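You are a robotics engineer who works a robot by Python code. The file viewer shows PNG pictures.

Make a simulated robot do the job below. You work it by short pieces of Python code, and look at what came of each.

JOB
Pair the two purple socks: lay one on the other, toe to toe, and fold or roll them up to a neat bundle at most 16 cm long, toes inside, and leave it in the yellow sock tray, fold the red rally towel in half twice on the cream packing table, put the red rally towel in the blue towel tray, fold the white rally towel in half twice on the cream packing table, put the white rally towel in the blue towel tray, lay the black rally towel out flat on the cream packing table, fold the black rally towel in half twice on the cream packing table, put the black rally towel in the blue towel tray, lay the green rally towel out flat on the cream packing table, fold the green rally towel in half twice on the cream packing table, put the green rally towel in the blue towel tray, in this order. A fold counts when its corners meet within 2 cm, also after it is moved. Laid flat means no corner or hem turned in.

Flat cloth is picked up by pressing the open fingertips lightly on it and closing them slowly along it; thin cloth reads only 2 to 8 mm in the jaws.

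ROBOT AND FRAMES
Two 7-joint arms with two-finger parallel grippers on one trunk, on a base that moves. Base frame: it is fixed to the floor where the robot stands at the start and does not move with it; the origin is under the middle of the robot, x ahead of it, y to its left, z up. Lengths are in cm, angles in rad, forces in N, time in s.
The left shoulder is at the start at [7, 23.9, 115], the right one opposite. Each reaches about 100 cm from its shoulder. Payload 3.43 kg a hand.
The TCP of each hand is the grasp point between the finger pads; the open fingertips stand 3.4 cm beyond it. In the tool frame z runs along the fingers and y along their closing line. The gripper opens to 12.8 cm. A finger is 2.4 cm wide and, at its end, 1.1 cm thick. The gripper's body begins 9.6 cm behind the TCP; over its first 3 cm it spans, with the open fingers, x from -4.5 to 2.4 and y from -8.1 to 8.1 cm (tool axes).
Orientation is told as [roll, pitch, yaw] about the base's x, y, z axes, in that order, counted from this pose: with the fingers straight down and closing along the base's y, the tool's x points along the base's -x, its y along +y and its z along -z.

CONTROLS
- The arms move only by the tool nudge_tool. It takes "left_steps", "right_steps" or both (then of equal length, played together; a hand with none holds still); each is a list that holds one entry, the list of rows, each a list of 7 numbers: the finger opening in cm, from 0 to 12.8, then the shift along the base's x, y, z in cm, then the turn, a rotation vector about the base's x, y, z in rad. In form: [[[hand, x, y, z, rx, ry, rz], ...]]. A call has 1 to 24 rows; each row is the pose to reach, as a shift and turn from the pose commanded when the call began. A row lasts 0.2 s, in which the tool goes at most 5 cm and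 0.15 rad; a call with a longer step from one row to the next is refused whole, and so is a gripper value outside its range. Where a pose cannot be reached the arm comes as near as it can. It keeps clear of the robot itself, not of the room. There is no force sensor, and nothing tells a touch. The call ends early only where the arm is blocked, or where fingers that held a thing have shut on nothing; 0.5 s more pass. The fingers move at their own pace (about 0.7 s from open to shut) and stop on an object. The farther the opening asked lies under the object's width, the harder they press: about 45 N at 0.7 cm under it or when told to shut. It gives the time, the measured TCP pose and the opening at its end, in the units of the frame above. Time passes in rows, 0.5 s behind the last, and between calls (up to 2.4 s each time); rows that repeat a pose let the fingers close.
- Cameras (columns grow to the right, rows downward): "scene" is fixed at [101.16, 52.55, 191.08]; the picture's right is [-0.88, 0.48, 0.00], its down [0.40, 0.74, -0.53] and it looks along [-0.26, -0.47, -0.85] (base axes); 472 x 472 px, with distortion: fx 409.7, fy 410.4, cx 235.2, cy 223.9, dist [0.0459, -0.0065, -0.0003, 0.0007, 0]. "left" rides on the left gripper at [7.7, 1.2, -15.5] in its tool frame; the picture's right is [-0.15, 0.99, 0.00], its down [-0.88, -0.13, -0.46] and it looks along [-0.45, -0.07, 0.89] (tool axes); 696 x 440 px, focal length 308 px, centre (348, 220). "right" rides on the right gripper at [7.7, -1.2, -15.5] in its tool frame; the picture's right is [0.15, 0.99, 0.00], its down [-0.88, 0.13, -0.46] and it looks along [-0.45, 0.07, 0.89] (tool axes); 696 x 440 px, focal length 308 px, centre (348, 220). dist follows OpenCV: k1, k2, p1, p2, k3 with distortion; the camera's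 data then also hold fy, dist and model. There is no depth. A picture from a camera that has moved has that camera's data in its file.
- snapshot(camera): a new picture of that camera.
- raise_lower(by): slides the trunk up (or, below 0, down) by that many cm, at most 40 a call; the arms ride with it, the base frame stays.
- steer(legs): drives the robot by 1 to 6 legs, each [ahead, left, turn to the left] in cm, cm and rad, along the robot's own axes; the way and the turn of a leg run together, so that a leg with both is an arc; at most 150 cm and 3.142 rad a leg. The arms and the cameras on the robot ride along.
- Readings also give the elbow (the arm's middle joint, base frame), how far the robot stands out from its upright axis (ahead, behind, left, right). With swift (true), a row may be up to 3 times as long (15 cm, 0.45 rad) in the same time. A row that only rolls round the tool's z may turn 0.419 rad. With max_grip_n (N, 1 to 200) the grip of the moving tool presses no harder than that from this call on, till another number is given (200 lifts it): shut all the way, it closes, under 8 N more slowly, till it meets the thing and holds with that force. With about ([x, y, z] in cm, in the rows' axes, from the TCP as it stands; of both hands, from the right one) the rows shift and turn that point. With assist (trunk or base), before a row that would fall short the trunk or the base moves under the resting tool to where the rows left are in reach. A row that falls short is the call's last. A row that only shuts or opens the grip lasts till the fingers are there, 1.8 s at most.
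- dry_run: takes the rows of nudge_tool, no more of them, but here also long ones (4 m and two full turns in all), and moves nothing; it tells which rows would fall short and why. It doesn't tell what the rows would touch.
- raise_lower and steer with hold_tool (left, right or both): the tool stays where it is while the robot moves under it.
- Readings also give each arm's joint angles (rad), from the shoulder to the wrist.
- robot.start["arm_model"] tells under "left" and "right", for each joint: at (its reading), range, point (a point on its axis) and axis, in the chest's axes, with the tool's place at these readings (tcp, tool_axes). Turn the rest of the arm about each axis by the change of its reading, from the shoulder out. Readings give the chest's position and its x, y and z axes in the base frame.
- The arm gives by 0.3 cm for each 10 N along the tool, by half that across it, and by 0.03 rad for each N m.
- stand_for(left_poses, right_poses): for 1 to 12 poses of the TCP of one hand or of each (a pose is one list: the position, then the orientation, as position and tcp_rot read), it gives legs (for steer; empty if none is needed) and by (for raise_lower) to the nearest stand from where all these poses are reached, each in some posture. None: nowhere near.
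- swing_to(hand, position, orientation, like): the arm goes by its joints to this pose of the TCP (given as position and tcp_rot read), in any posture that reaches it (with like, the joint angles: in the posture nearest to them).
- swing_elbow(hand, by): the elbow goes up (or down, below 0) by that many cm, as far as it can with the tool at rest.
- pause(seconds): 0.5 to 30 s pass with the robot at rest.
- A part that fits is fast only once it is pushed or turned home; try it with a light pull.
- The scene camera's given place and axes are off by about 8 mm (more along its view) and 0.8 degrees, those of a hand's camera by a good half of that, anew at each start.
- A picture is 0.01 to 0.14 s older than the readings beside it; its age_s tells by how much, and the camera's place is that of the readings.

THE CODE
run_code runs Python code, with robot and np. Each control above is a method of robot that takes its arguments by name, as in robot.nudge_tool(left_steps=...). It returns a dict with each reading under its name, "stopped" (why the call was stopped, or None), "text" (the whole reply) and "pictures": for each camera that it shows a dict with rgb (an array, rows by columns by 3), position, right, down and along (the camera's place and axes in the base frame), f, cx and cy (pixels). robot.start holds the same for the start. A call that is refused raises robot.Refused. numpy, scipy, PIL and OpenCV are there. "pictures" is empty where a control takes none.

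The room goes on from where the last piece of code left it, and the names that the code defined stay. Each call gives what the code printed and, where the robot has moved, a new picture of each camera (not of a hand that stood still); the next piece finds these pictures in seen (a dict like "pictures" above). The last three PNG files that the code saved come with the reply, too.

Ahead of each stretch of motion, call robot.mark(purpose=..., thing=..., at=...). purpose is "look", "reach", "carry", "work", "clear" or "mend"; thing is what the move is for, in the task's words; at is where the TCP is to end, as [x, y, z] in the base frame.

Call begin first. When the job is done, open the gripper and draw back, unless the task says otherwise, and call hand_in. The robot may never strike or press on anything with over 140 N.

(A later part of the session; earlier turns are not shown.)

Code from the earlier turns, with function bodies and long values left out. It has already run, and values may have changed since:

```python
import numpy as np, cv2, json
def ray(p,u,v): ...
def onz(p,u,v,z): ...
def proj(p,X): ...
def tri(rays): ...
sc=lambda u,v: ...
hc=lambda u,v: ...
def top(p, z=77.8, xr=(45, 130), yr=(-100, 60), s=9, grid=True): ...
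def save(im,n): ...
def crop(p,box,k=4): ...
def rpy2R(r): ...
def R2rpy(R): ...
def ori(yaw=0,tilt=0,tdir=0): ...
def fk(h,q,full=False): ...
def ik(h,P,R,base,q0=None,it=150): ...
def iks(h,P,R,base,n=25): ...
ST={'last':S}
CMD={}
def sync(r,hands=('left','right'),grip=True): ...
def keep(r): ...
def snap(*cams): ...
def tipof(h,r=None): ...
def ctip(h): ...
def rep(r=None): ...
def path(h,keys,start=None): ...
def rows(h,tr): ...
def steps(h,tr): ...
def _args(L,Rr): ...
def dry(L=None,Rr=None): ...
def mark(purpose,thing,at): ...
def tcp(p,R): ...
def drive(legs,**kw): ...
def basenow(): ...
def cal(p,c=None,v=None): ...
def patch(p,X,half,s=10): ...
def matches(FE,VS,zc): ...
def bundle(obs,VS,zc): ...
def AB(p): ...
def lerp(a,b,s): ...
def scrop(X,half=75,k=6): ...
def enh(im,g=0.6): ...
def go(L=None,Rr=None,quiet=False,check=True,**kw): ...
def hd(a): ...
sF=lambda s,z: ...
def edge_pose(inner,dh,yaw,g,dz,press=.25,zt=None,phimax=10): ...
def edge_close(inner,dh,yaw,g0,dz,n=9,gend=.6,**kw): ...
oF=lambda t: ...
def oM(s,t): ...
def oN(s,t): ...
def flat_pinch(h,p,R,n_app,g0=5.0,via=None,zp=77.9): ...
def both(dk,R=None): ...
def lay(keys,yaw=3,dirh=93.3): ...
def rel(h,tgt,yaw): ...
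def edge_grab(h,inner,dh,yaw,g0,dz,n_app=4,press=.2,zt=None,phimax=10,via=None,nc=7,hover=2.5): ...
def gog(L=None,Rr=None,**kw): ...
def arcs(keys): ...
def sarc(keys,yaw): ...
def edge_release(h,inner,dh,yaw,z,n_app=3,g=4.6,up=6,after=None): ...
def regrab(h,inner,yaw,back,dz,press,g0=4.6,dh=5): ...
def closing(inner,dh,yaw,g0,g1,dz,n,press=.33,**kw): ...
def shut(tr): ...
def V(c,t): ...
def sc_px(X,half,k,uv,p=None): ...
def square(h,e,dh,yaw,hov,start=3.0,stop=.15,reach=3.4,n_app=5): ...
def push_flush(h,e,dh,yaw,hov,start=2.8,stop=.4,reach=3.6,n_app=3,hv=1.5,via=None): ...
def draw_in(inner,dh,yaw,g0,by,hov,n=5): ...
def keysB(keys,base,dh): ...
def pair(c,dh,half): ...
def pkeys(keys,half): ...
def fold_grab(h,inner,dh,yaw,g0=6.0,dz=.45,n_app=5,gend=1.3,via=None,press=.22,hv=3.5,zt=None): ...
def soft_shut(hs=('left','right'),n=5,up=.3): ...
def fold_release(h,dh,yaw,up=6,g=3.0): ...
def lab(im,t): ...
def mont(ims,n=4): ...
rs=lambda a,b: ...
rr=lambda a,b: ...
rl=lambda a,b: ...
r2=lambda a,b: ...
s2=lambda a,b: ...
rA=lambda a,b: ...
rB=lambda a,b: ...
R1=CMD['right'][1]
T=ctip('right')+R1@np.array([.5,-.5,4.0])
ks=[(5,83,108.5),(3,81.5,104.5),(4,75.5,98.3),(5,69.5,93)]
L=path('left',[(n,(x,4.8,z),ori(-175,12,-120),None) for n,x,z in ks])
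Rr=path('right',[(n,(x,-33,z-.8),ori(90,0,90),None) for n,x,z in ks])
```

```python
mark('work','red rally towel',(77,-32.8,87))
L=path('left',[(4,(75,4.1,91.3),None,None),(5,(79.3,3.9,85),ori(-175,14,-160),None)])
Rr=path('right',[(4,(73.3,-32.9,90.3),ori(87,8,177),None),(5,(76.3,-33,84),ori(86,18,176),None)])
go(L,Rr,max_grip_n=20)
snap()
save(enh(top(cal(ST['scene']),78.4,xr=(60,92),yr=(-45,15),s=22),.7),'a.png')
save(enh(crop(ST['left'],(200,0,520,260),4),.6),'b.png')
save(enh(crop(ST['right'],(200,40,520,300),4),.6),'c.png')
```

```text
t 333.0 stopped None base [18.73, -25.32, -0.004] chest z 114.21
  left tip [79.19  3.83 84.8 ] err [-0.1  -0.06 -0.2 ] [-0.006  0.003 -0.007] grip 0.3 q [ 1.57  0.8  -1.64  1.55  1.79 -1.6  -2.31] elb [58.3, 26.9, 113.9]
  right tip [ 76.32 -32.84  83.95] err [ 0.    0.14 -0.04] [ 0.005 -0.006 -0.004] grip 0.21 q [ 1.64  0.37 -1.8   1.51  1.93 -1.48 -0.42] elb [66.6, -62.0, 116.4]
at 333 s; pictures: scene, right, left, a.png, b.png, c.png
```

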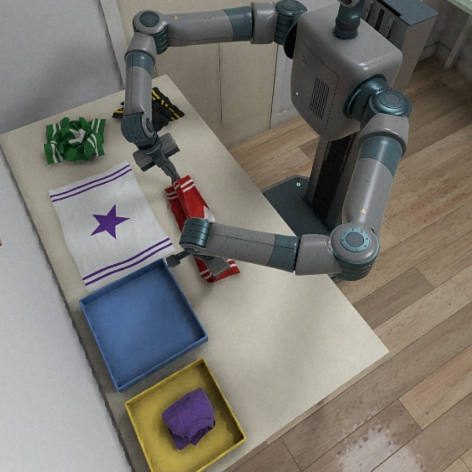

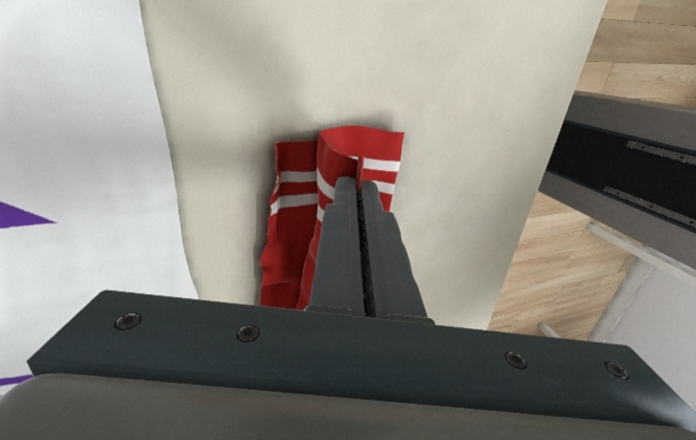

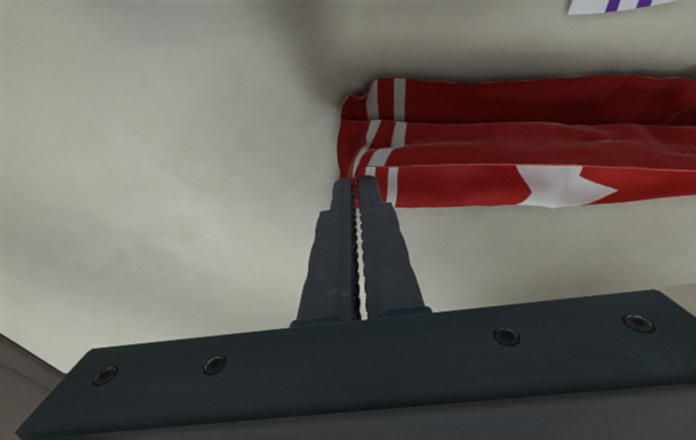

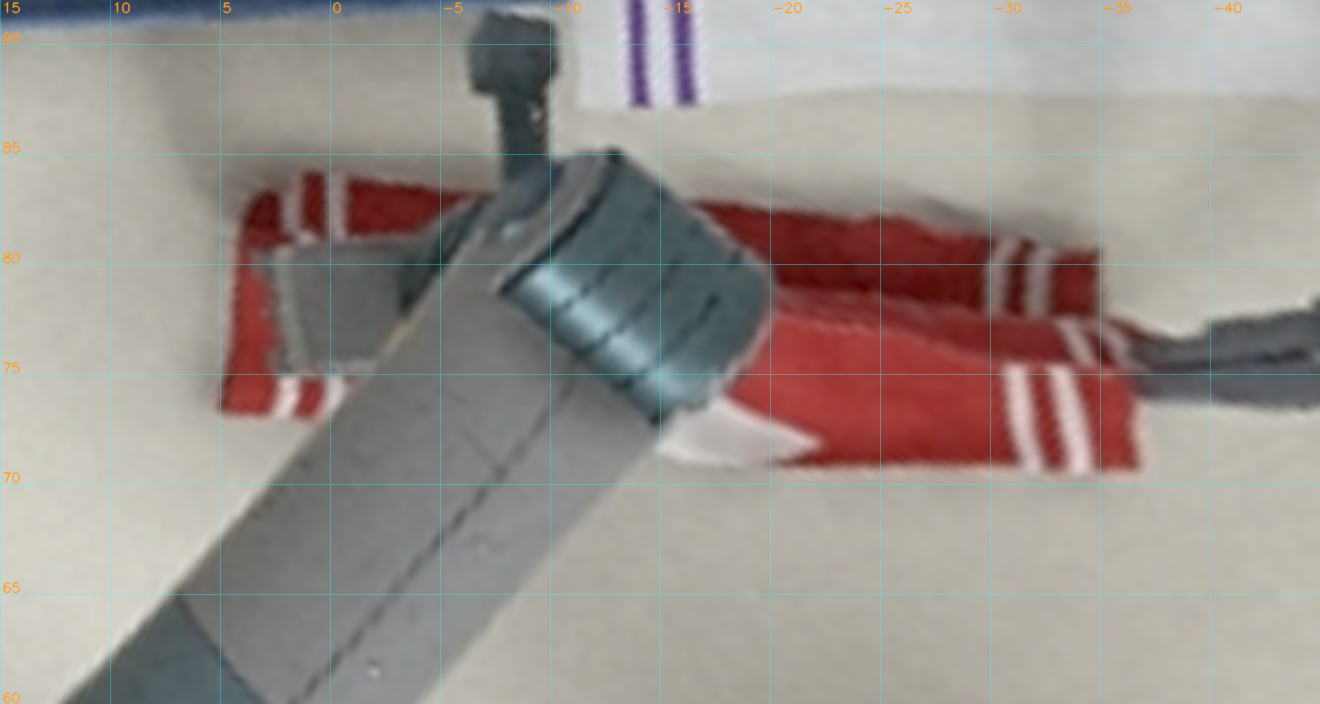

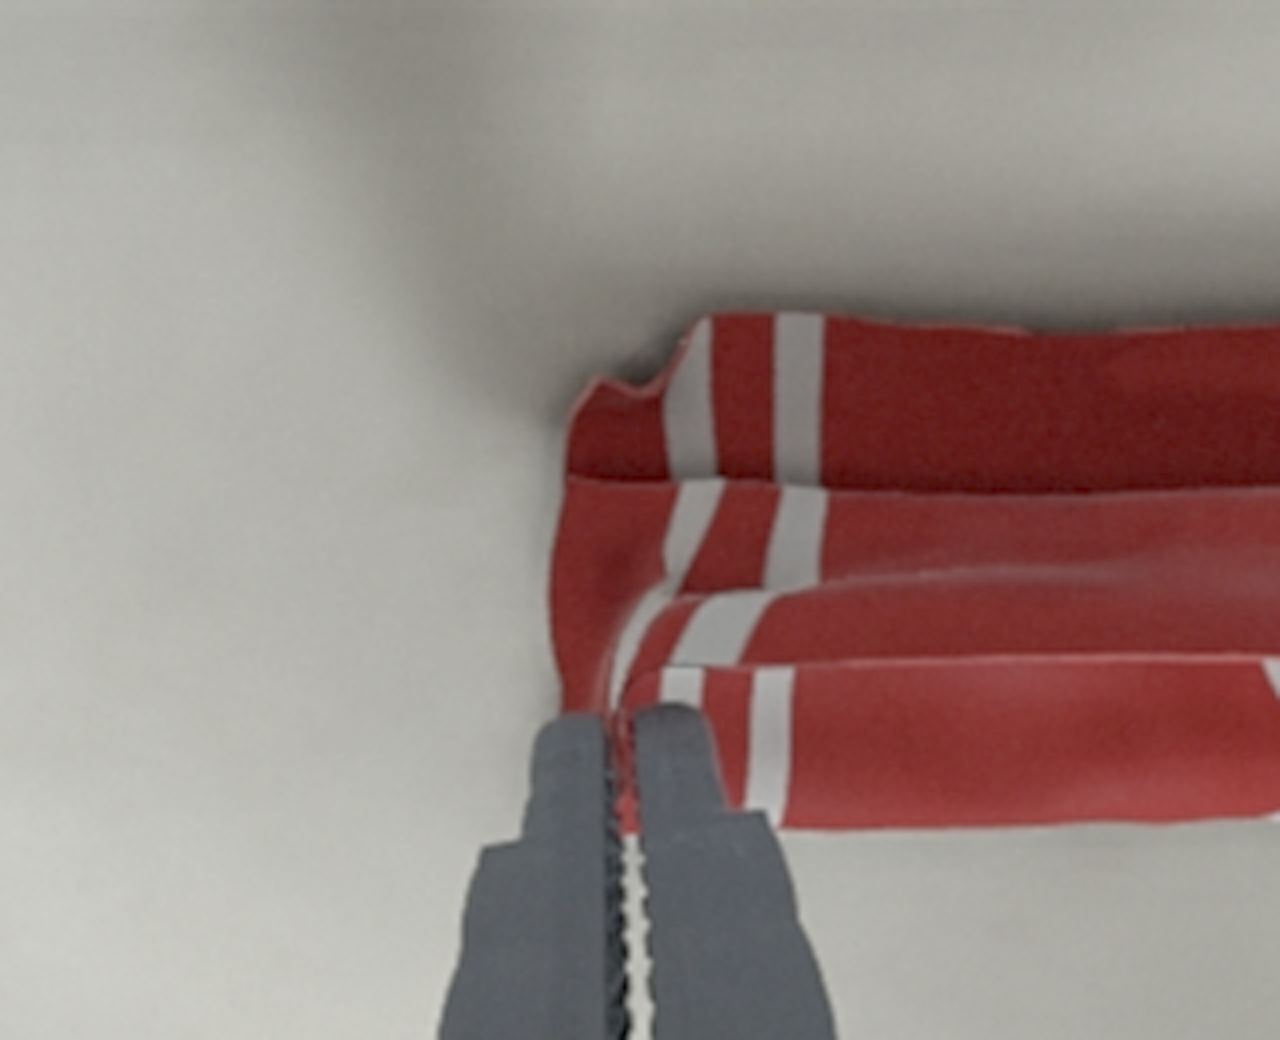

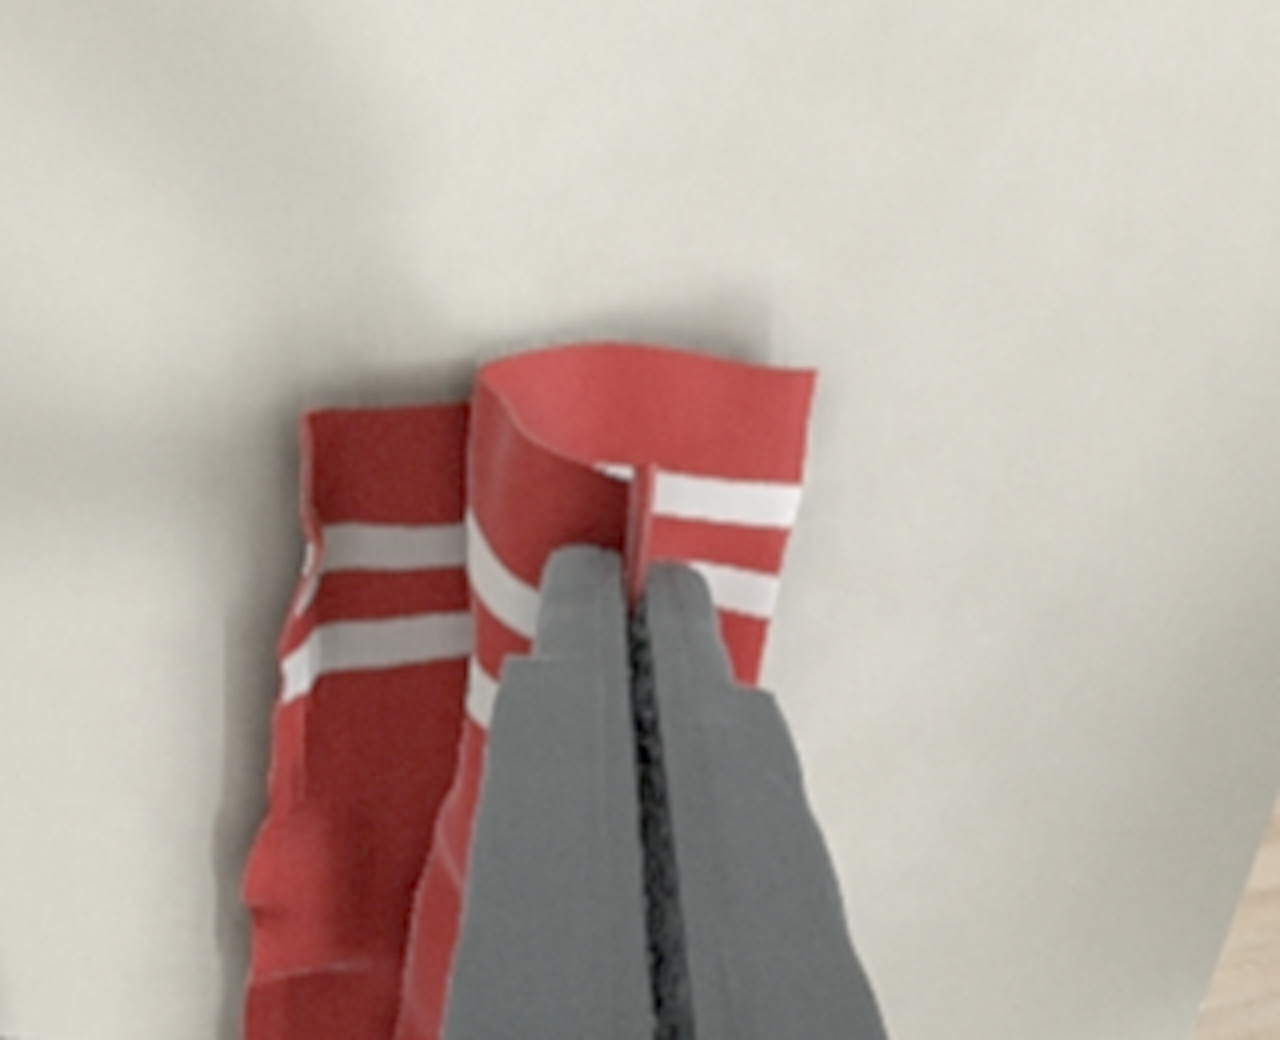

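```python
mark('mend','red rally towel',(77,-32.6,86))
L=path('left',[(5,(70.3,4.2,93),ori(-175,12,-140),None),(4,(66.9,4.3,90.3),None,None),(4,(71.5,4.1,89),None,None),(5,(78.6,3.9,84.3),ori(-175,14,-160),None)])
Rr=path('right',[(5,(69.5,-32.6,92.2),ori(87,3,177),None),(4,(66.2,-32.4,88.9),ori(87,0,177),None),(4,(70.3,-32.4,87.3),ori(87,8,177),None),(5,(76.5,-32.5,83),ori(86,22,176),None)])
go(L,Rr,max_grip_n=20)
snap()
save(enh(top(cal(ST['scene']),78.4,xr=(60,92),yr=(-45,15),s=22),.7),'a.png')
save(enh(crop(ST['left'],(200,0,520,260),4),.6),'b.png')
save(enh(crop(ST['right'],(200,40,520,300),4),.6),'c.png')
```

```text
t 337.2 stopped None base [18.74, -25.32, -0.004] chest z 114.27
  left tip [78.47  3.86 84.17] err [-0.12 -0.03 -0.13] [-0.004  0.003 -0.004] grip 0.24 q [ 1.56  0.81 -1.65  1.58  1.78 -1.59 -2.29] elb [58.0, 27.3, 113.6]
  right tip [ 76.52 -32.38  83.04] err [-0.    0.11  0.05] [ 0.005 -0.005  0.002] grip 0.21 q [ 1.6   0.34 -1.79  1.42  1.98 -1.53 -0.48] elb [67.1, -60.6, 115.0]
at 337 s; pictures: scene, right, left, a.png, b.png, c.png
```

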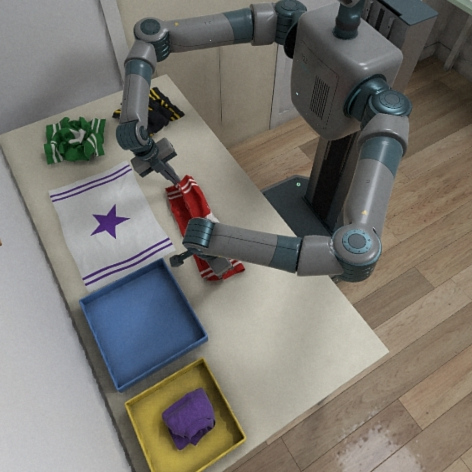

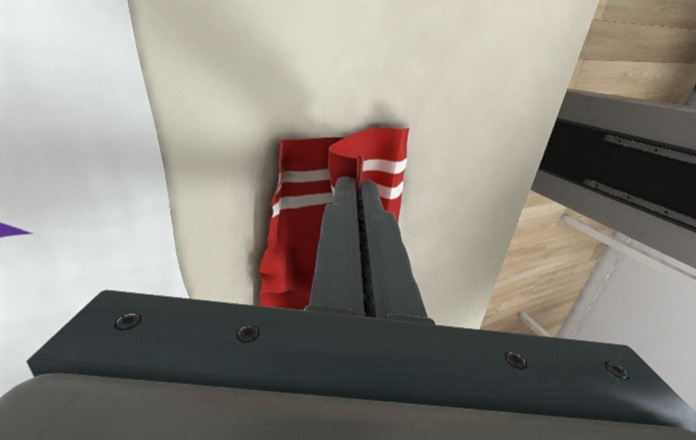

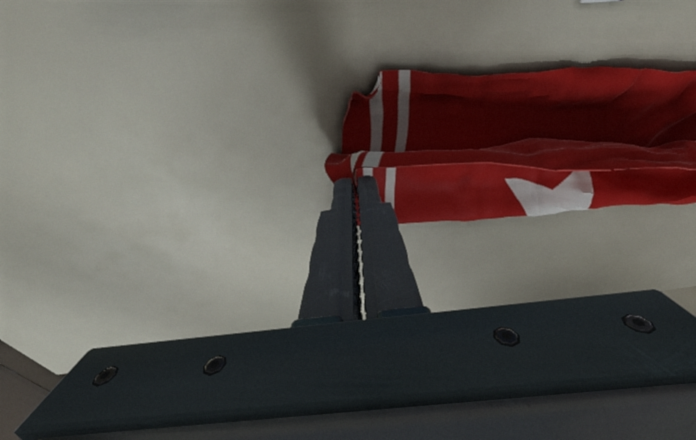

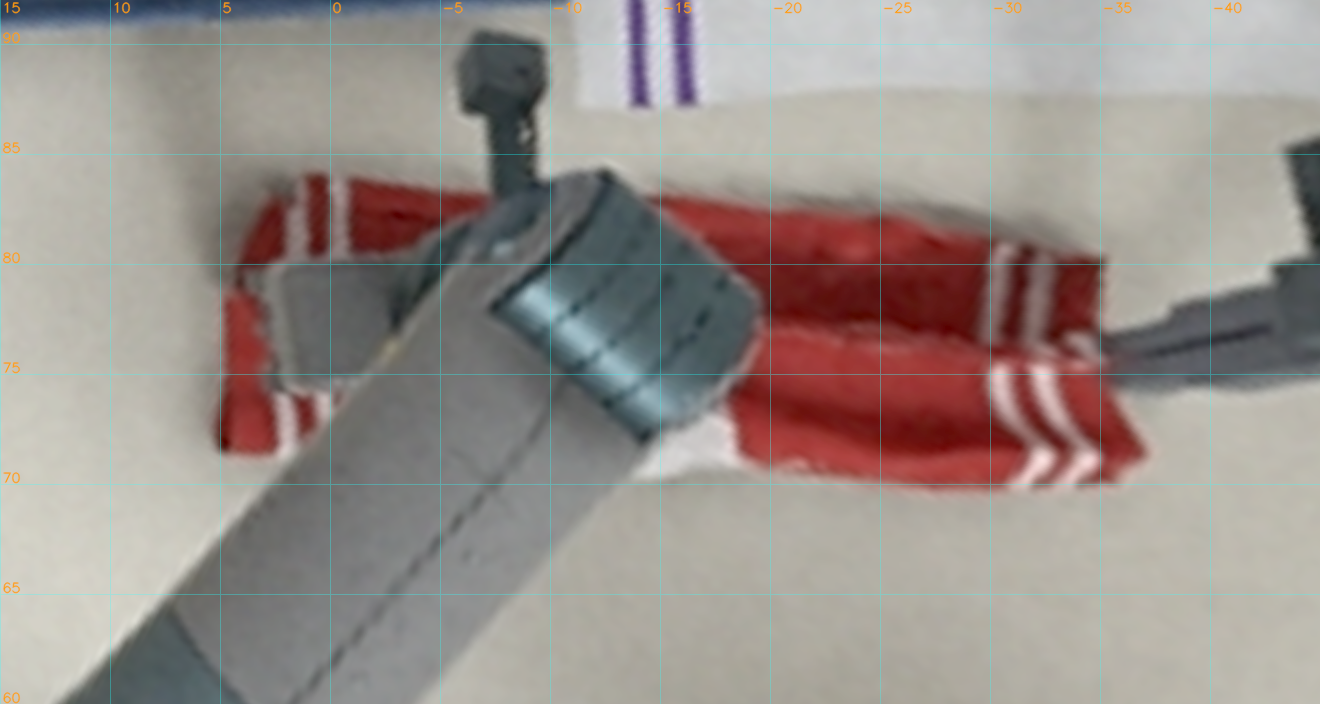

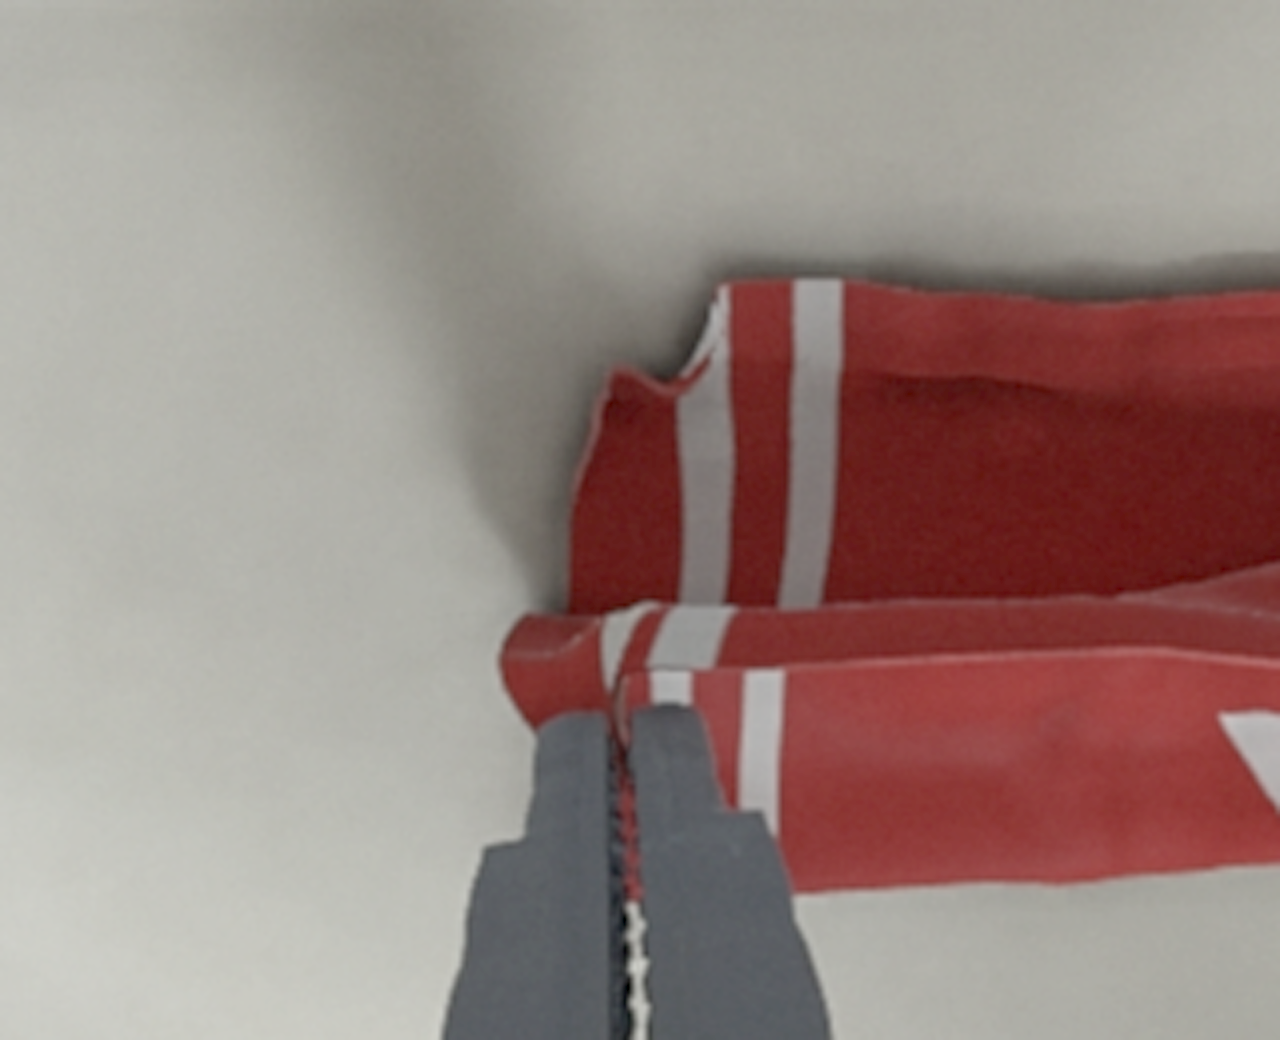

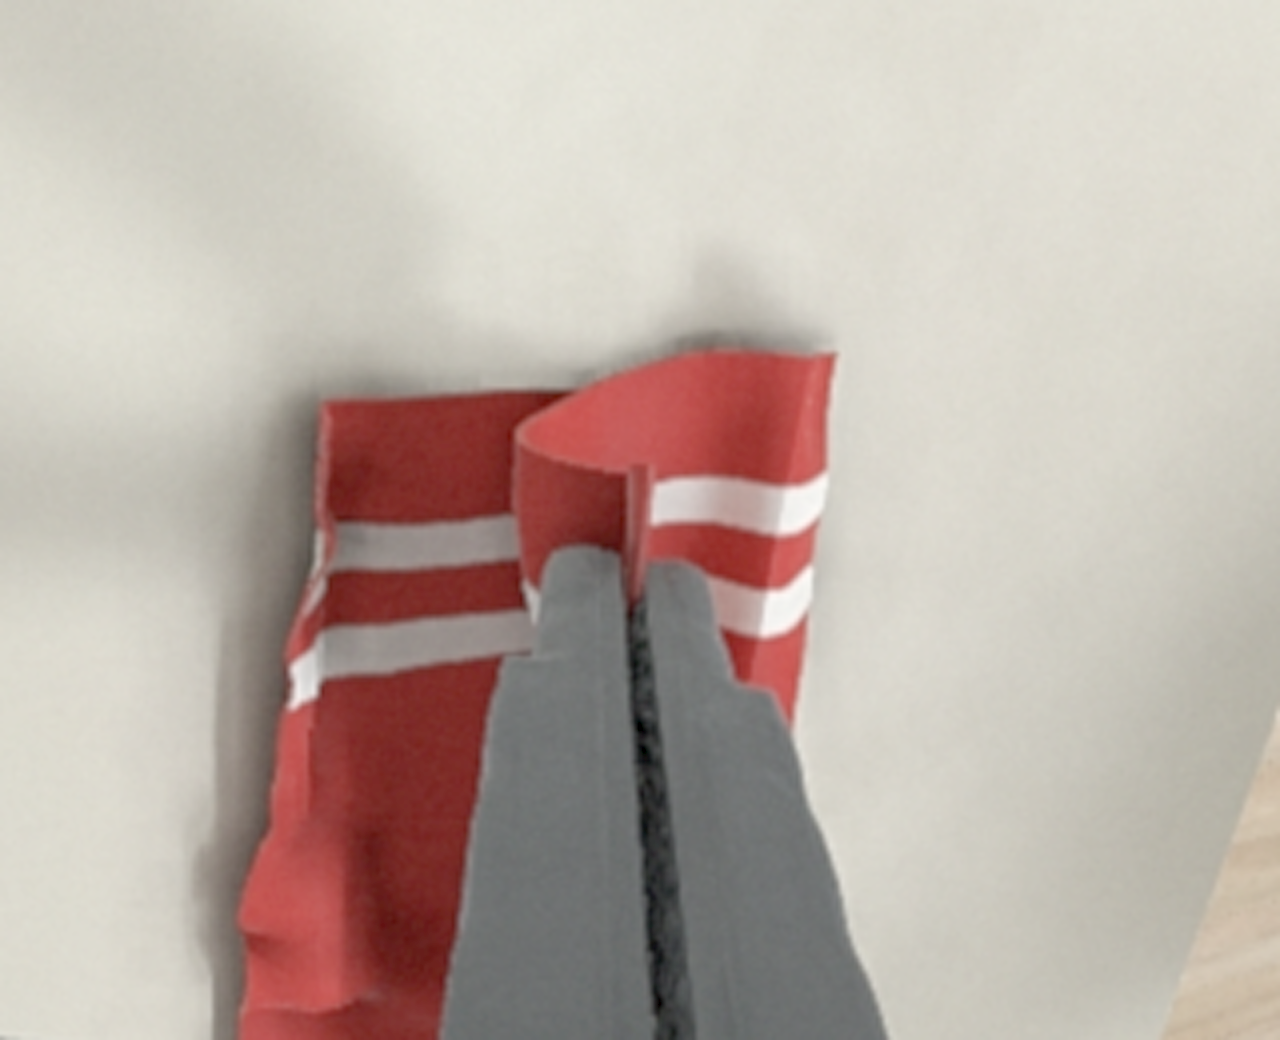

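```python
mark('mend','red rally towel',(78,-32.5,86))
L=path('left',[(4,(71.5,4.2,91.2),ori(-175,12,-140),None),(5,(63.5,4.3,86),None,None),(4,(68.5,4.2,87.8),None,None),(4,(74.5,4.0,86),None,None),(4,(79,3.9,83.3),ori(-175,14,-160),None)])
Rr=path('right',[(4,(70,-32.4,90),ori(87,3,177),None),(5,(62,-32.3,85),ori(87,0,177),None),(4,(66.5,-32.3,86.8),ori(87,8,177),None),(4,(72.5,-32.4,85),ori(87,18,177),None),(4,(77,-32.5,82.3),ori(86,30,176),None)])
go(L,Rr,max_grip_n=20)
snap()
save(enh(top(cal(ST['scene']),79.3,xr=(60,92),yr=(-45,15),s=22),.7),'a.png')
save(enh(crop(ST['left'],(200,0,520,260),4),.6),'b.png')
save(enh(crop(ST['right'],(200,40,520,300),4),.6),'c.png')
```

```text
t 342.0 stopped None base [18.74, -25.32, -0.004] chest z 114.32
  left tip [78.91  3.86 83.17] err [-0.1  -0.03 -0.13] [-0.003 -0.004 -0.005] grip 0.21 q [ 1.55  0.8  -1.66  1.57  1.77 -1.57 -2.3 ] elb [58.2, 27.0, 113.3]
  right tip [ 77.01 -32.37  82.25] err [-0.01  0.12 -0.04] [ 0.004 -0.006 -0.002] grip 0.21 q [ 1.56  0.28 -1.8   1.23  2.08 -1.63 -0.6 ] elb [67.7, -58.0, 113.3]
at 342 s; pictures: scene, right, left, a.png, b.png, c.png
```

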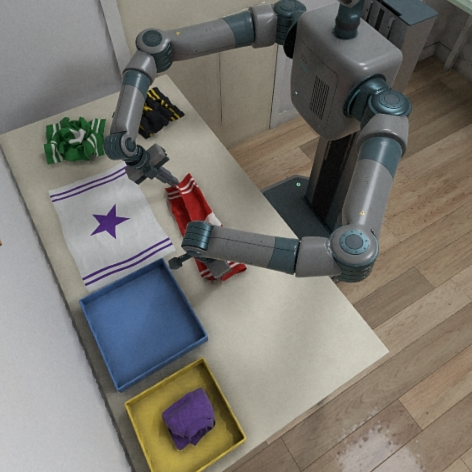

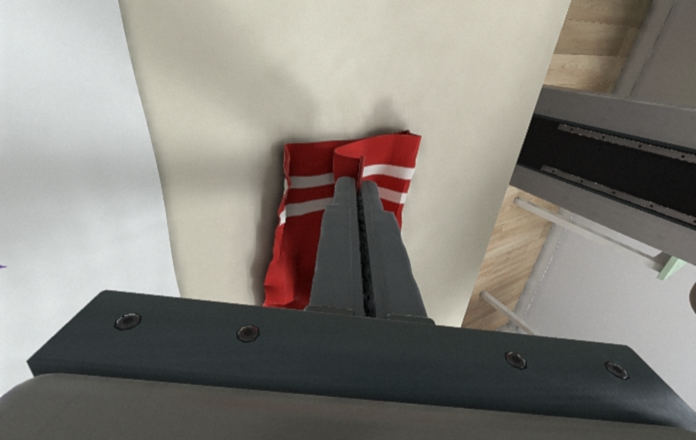

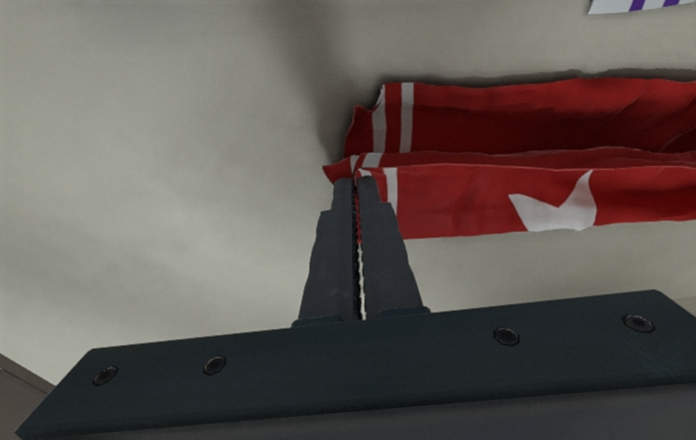

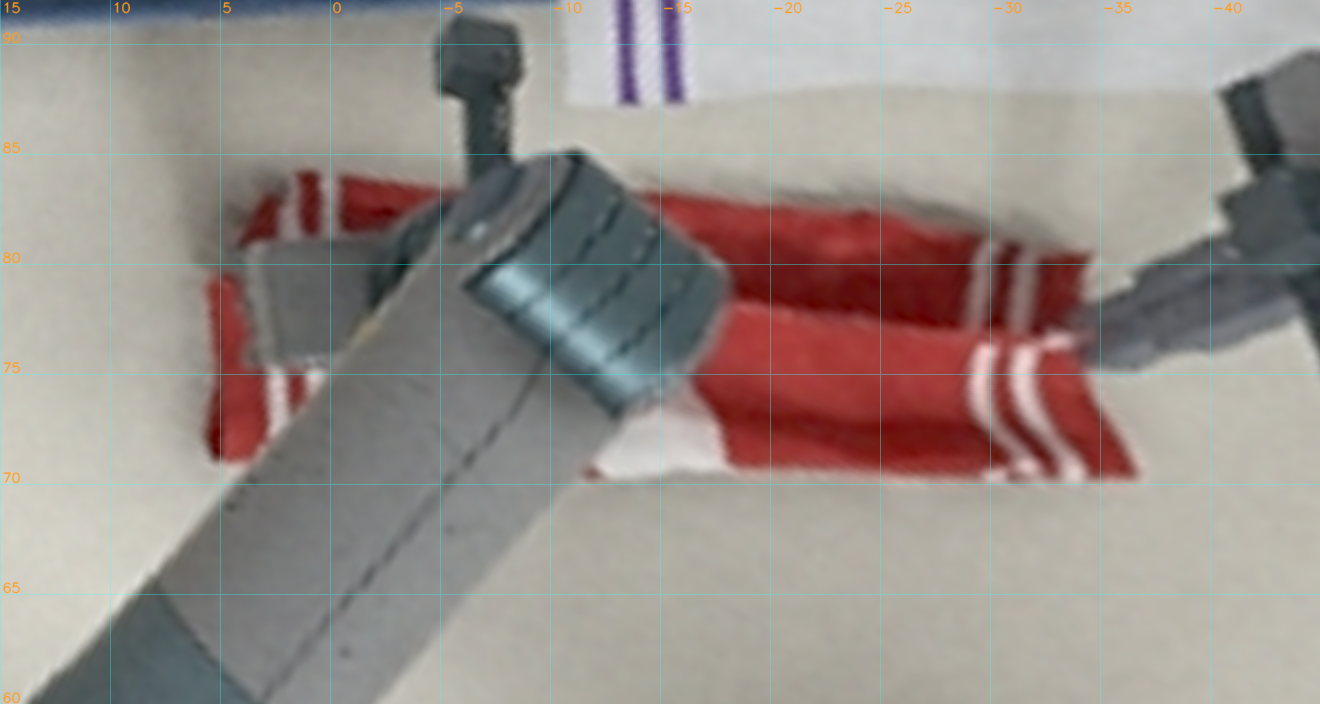

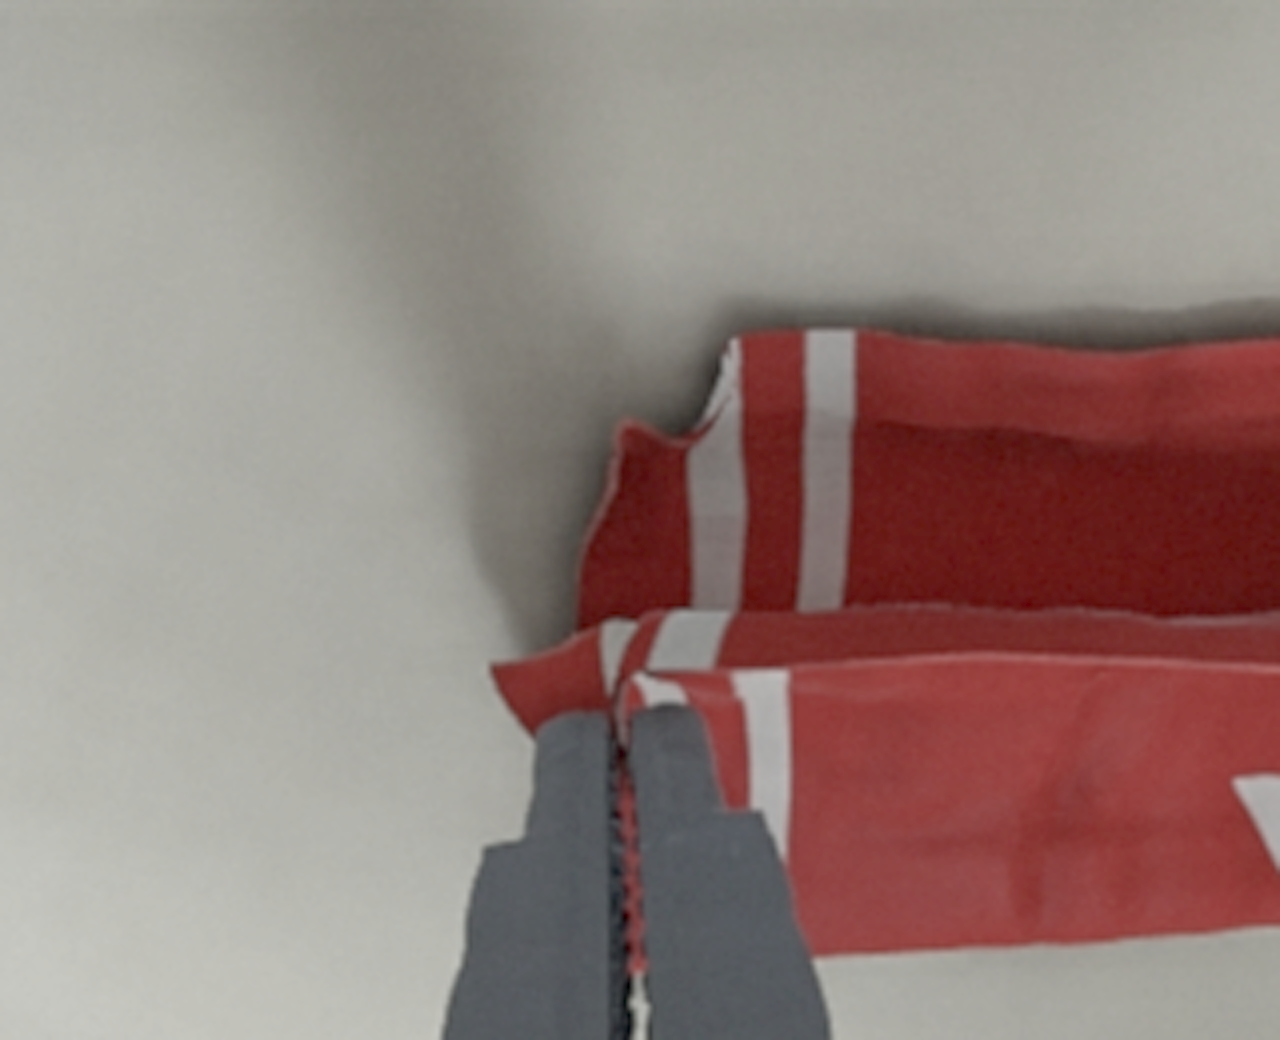

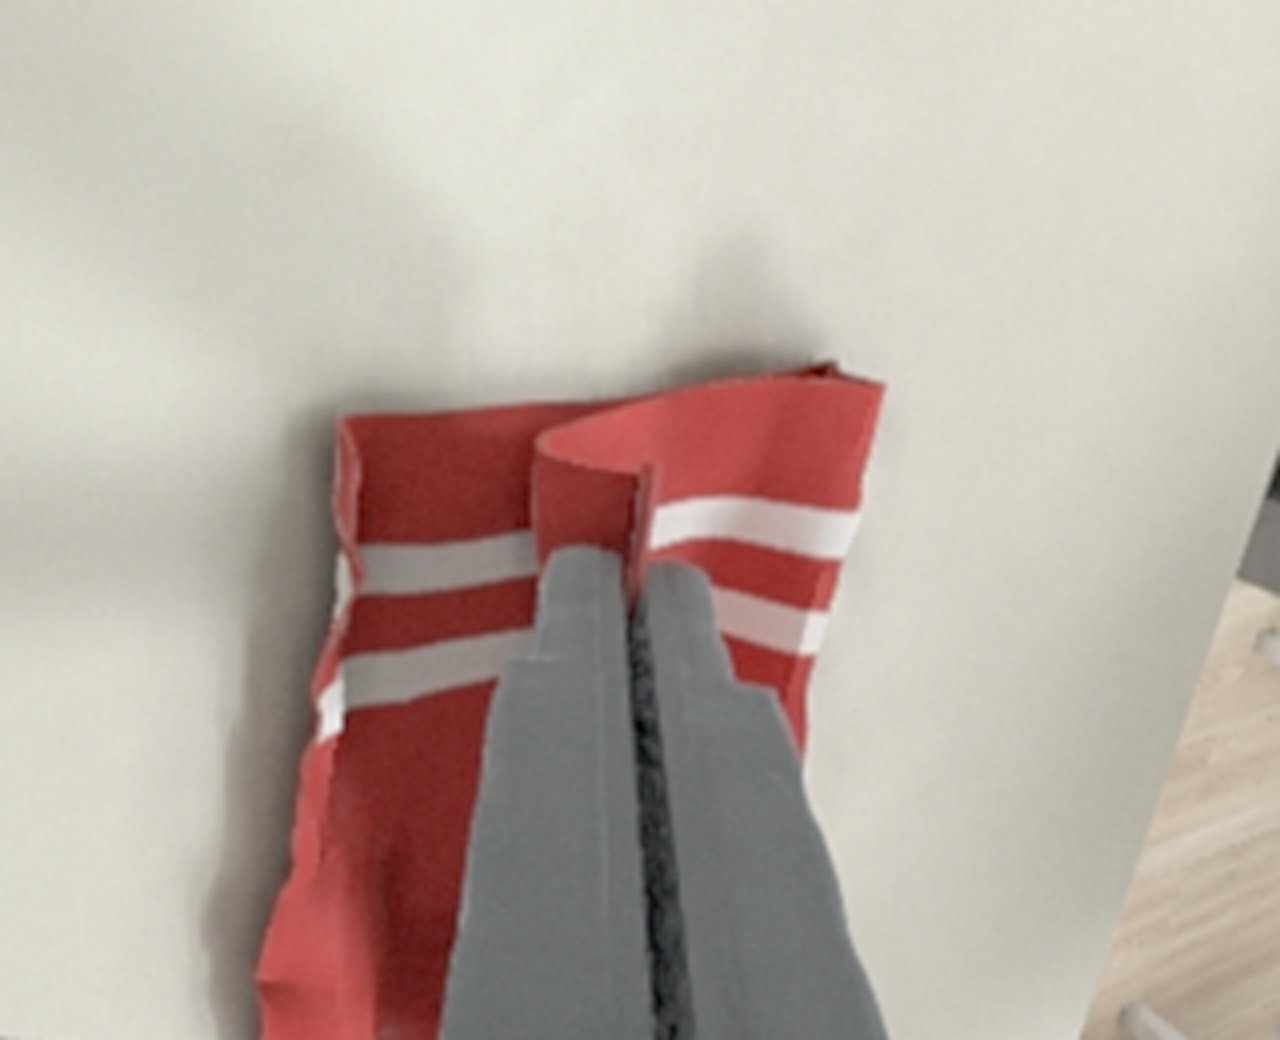

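```python
mark('mend','red rally towel',(76,-32.5,84))
L=path('left',[(4,(73,4.0,90),ori(-175,12,-140),None),(4,(66,4.0,88.6),None,None),(4,(72.5,3.8,88),None,None),(6,(80,3.5,81.3),ori(-175,14,-160),None)])
Rr=path('right',[(4,(70.5,-32.5,89),ori(87,5,177),None),(4,(64,-32.5,87.3),ori(87,0,177),None),(4,(68.8,-32.6,86.8),ori(87,10,177),None),(6,(75.9,-32.8,80.5),ori(86,35,176),None)])
print([round(p[0][0]+p[0][2]-78,1) for p in Rr],[round(p[0][0]+p[0][2]-78,1) for p in L])
go(L,Rr,max_grip_n=20)
snap()
save(enh(top(cal(ST['scene']),79.3,xr=(60,92),yr=(-45,15),s=22),.7),'a.png')
save(enh(crop(ST['left'],(200,0,520,260),4),.6),'b.png')
save(enh(crop(ST['right'],(200,40,520,300),4),.6),'c.png')
```

```text
[np.float64(82.3), np.float64(82.8), np.float64(82.6), np.float64(81.5), np.float64(79.3), np.float64(76.7), np.float64(74.4), np.float64(73.3), np.float64(73.7), np.float64(74.9), np.float64(76.3), np.float64(77.6), np.float64(78.4), np.float64(78.9), np.float64(79.1), np.float64(79.0), np.float64(78.8), np.float64(78.4)] [np.float64(85.5), np.float64(86.1), np.float64(86.0), np.float64(85.0), np.float64(82.8), np.float64(80.1), np.float64(77.7), np.float64(76.6), np.float64(77.2), np.float64(78.9), np.float64(80.9), np.float64(82.5), np.float64(83.5), np.float64(84.0), np.float64(84.3), np.float64(84.2), np.float64(83.9), np.float64(83.3)]
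t 346.2 stopped None base [18.74, -25.32, -0.004] chest z 114.24
  left tip [79.88  3.42 81.19] err [-0.1  -0.07 -0.11] [-0.004  0.003 -0.009] grip 0.24 q [ 1.51  0.77 -1.65  1.51  1.75 -1.56 -2.33] elb [59.0, 26.0, 112.1]
  right tip [ 75.94 -32.65  80.54] err [0.04 0.14 0.03] [ 0.002  0.002 -0.004] grip 0.21 q [ 1.52  0.26 -1.81  1.15  2.12 -1.68 -0.65] elb [67.8, -57.2, 111.2]
at 346 s; pictures: scene, right, left, a.png, b.png, c.png
```

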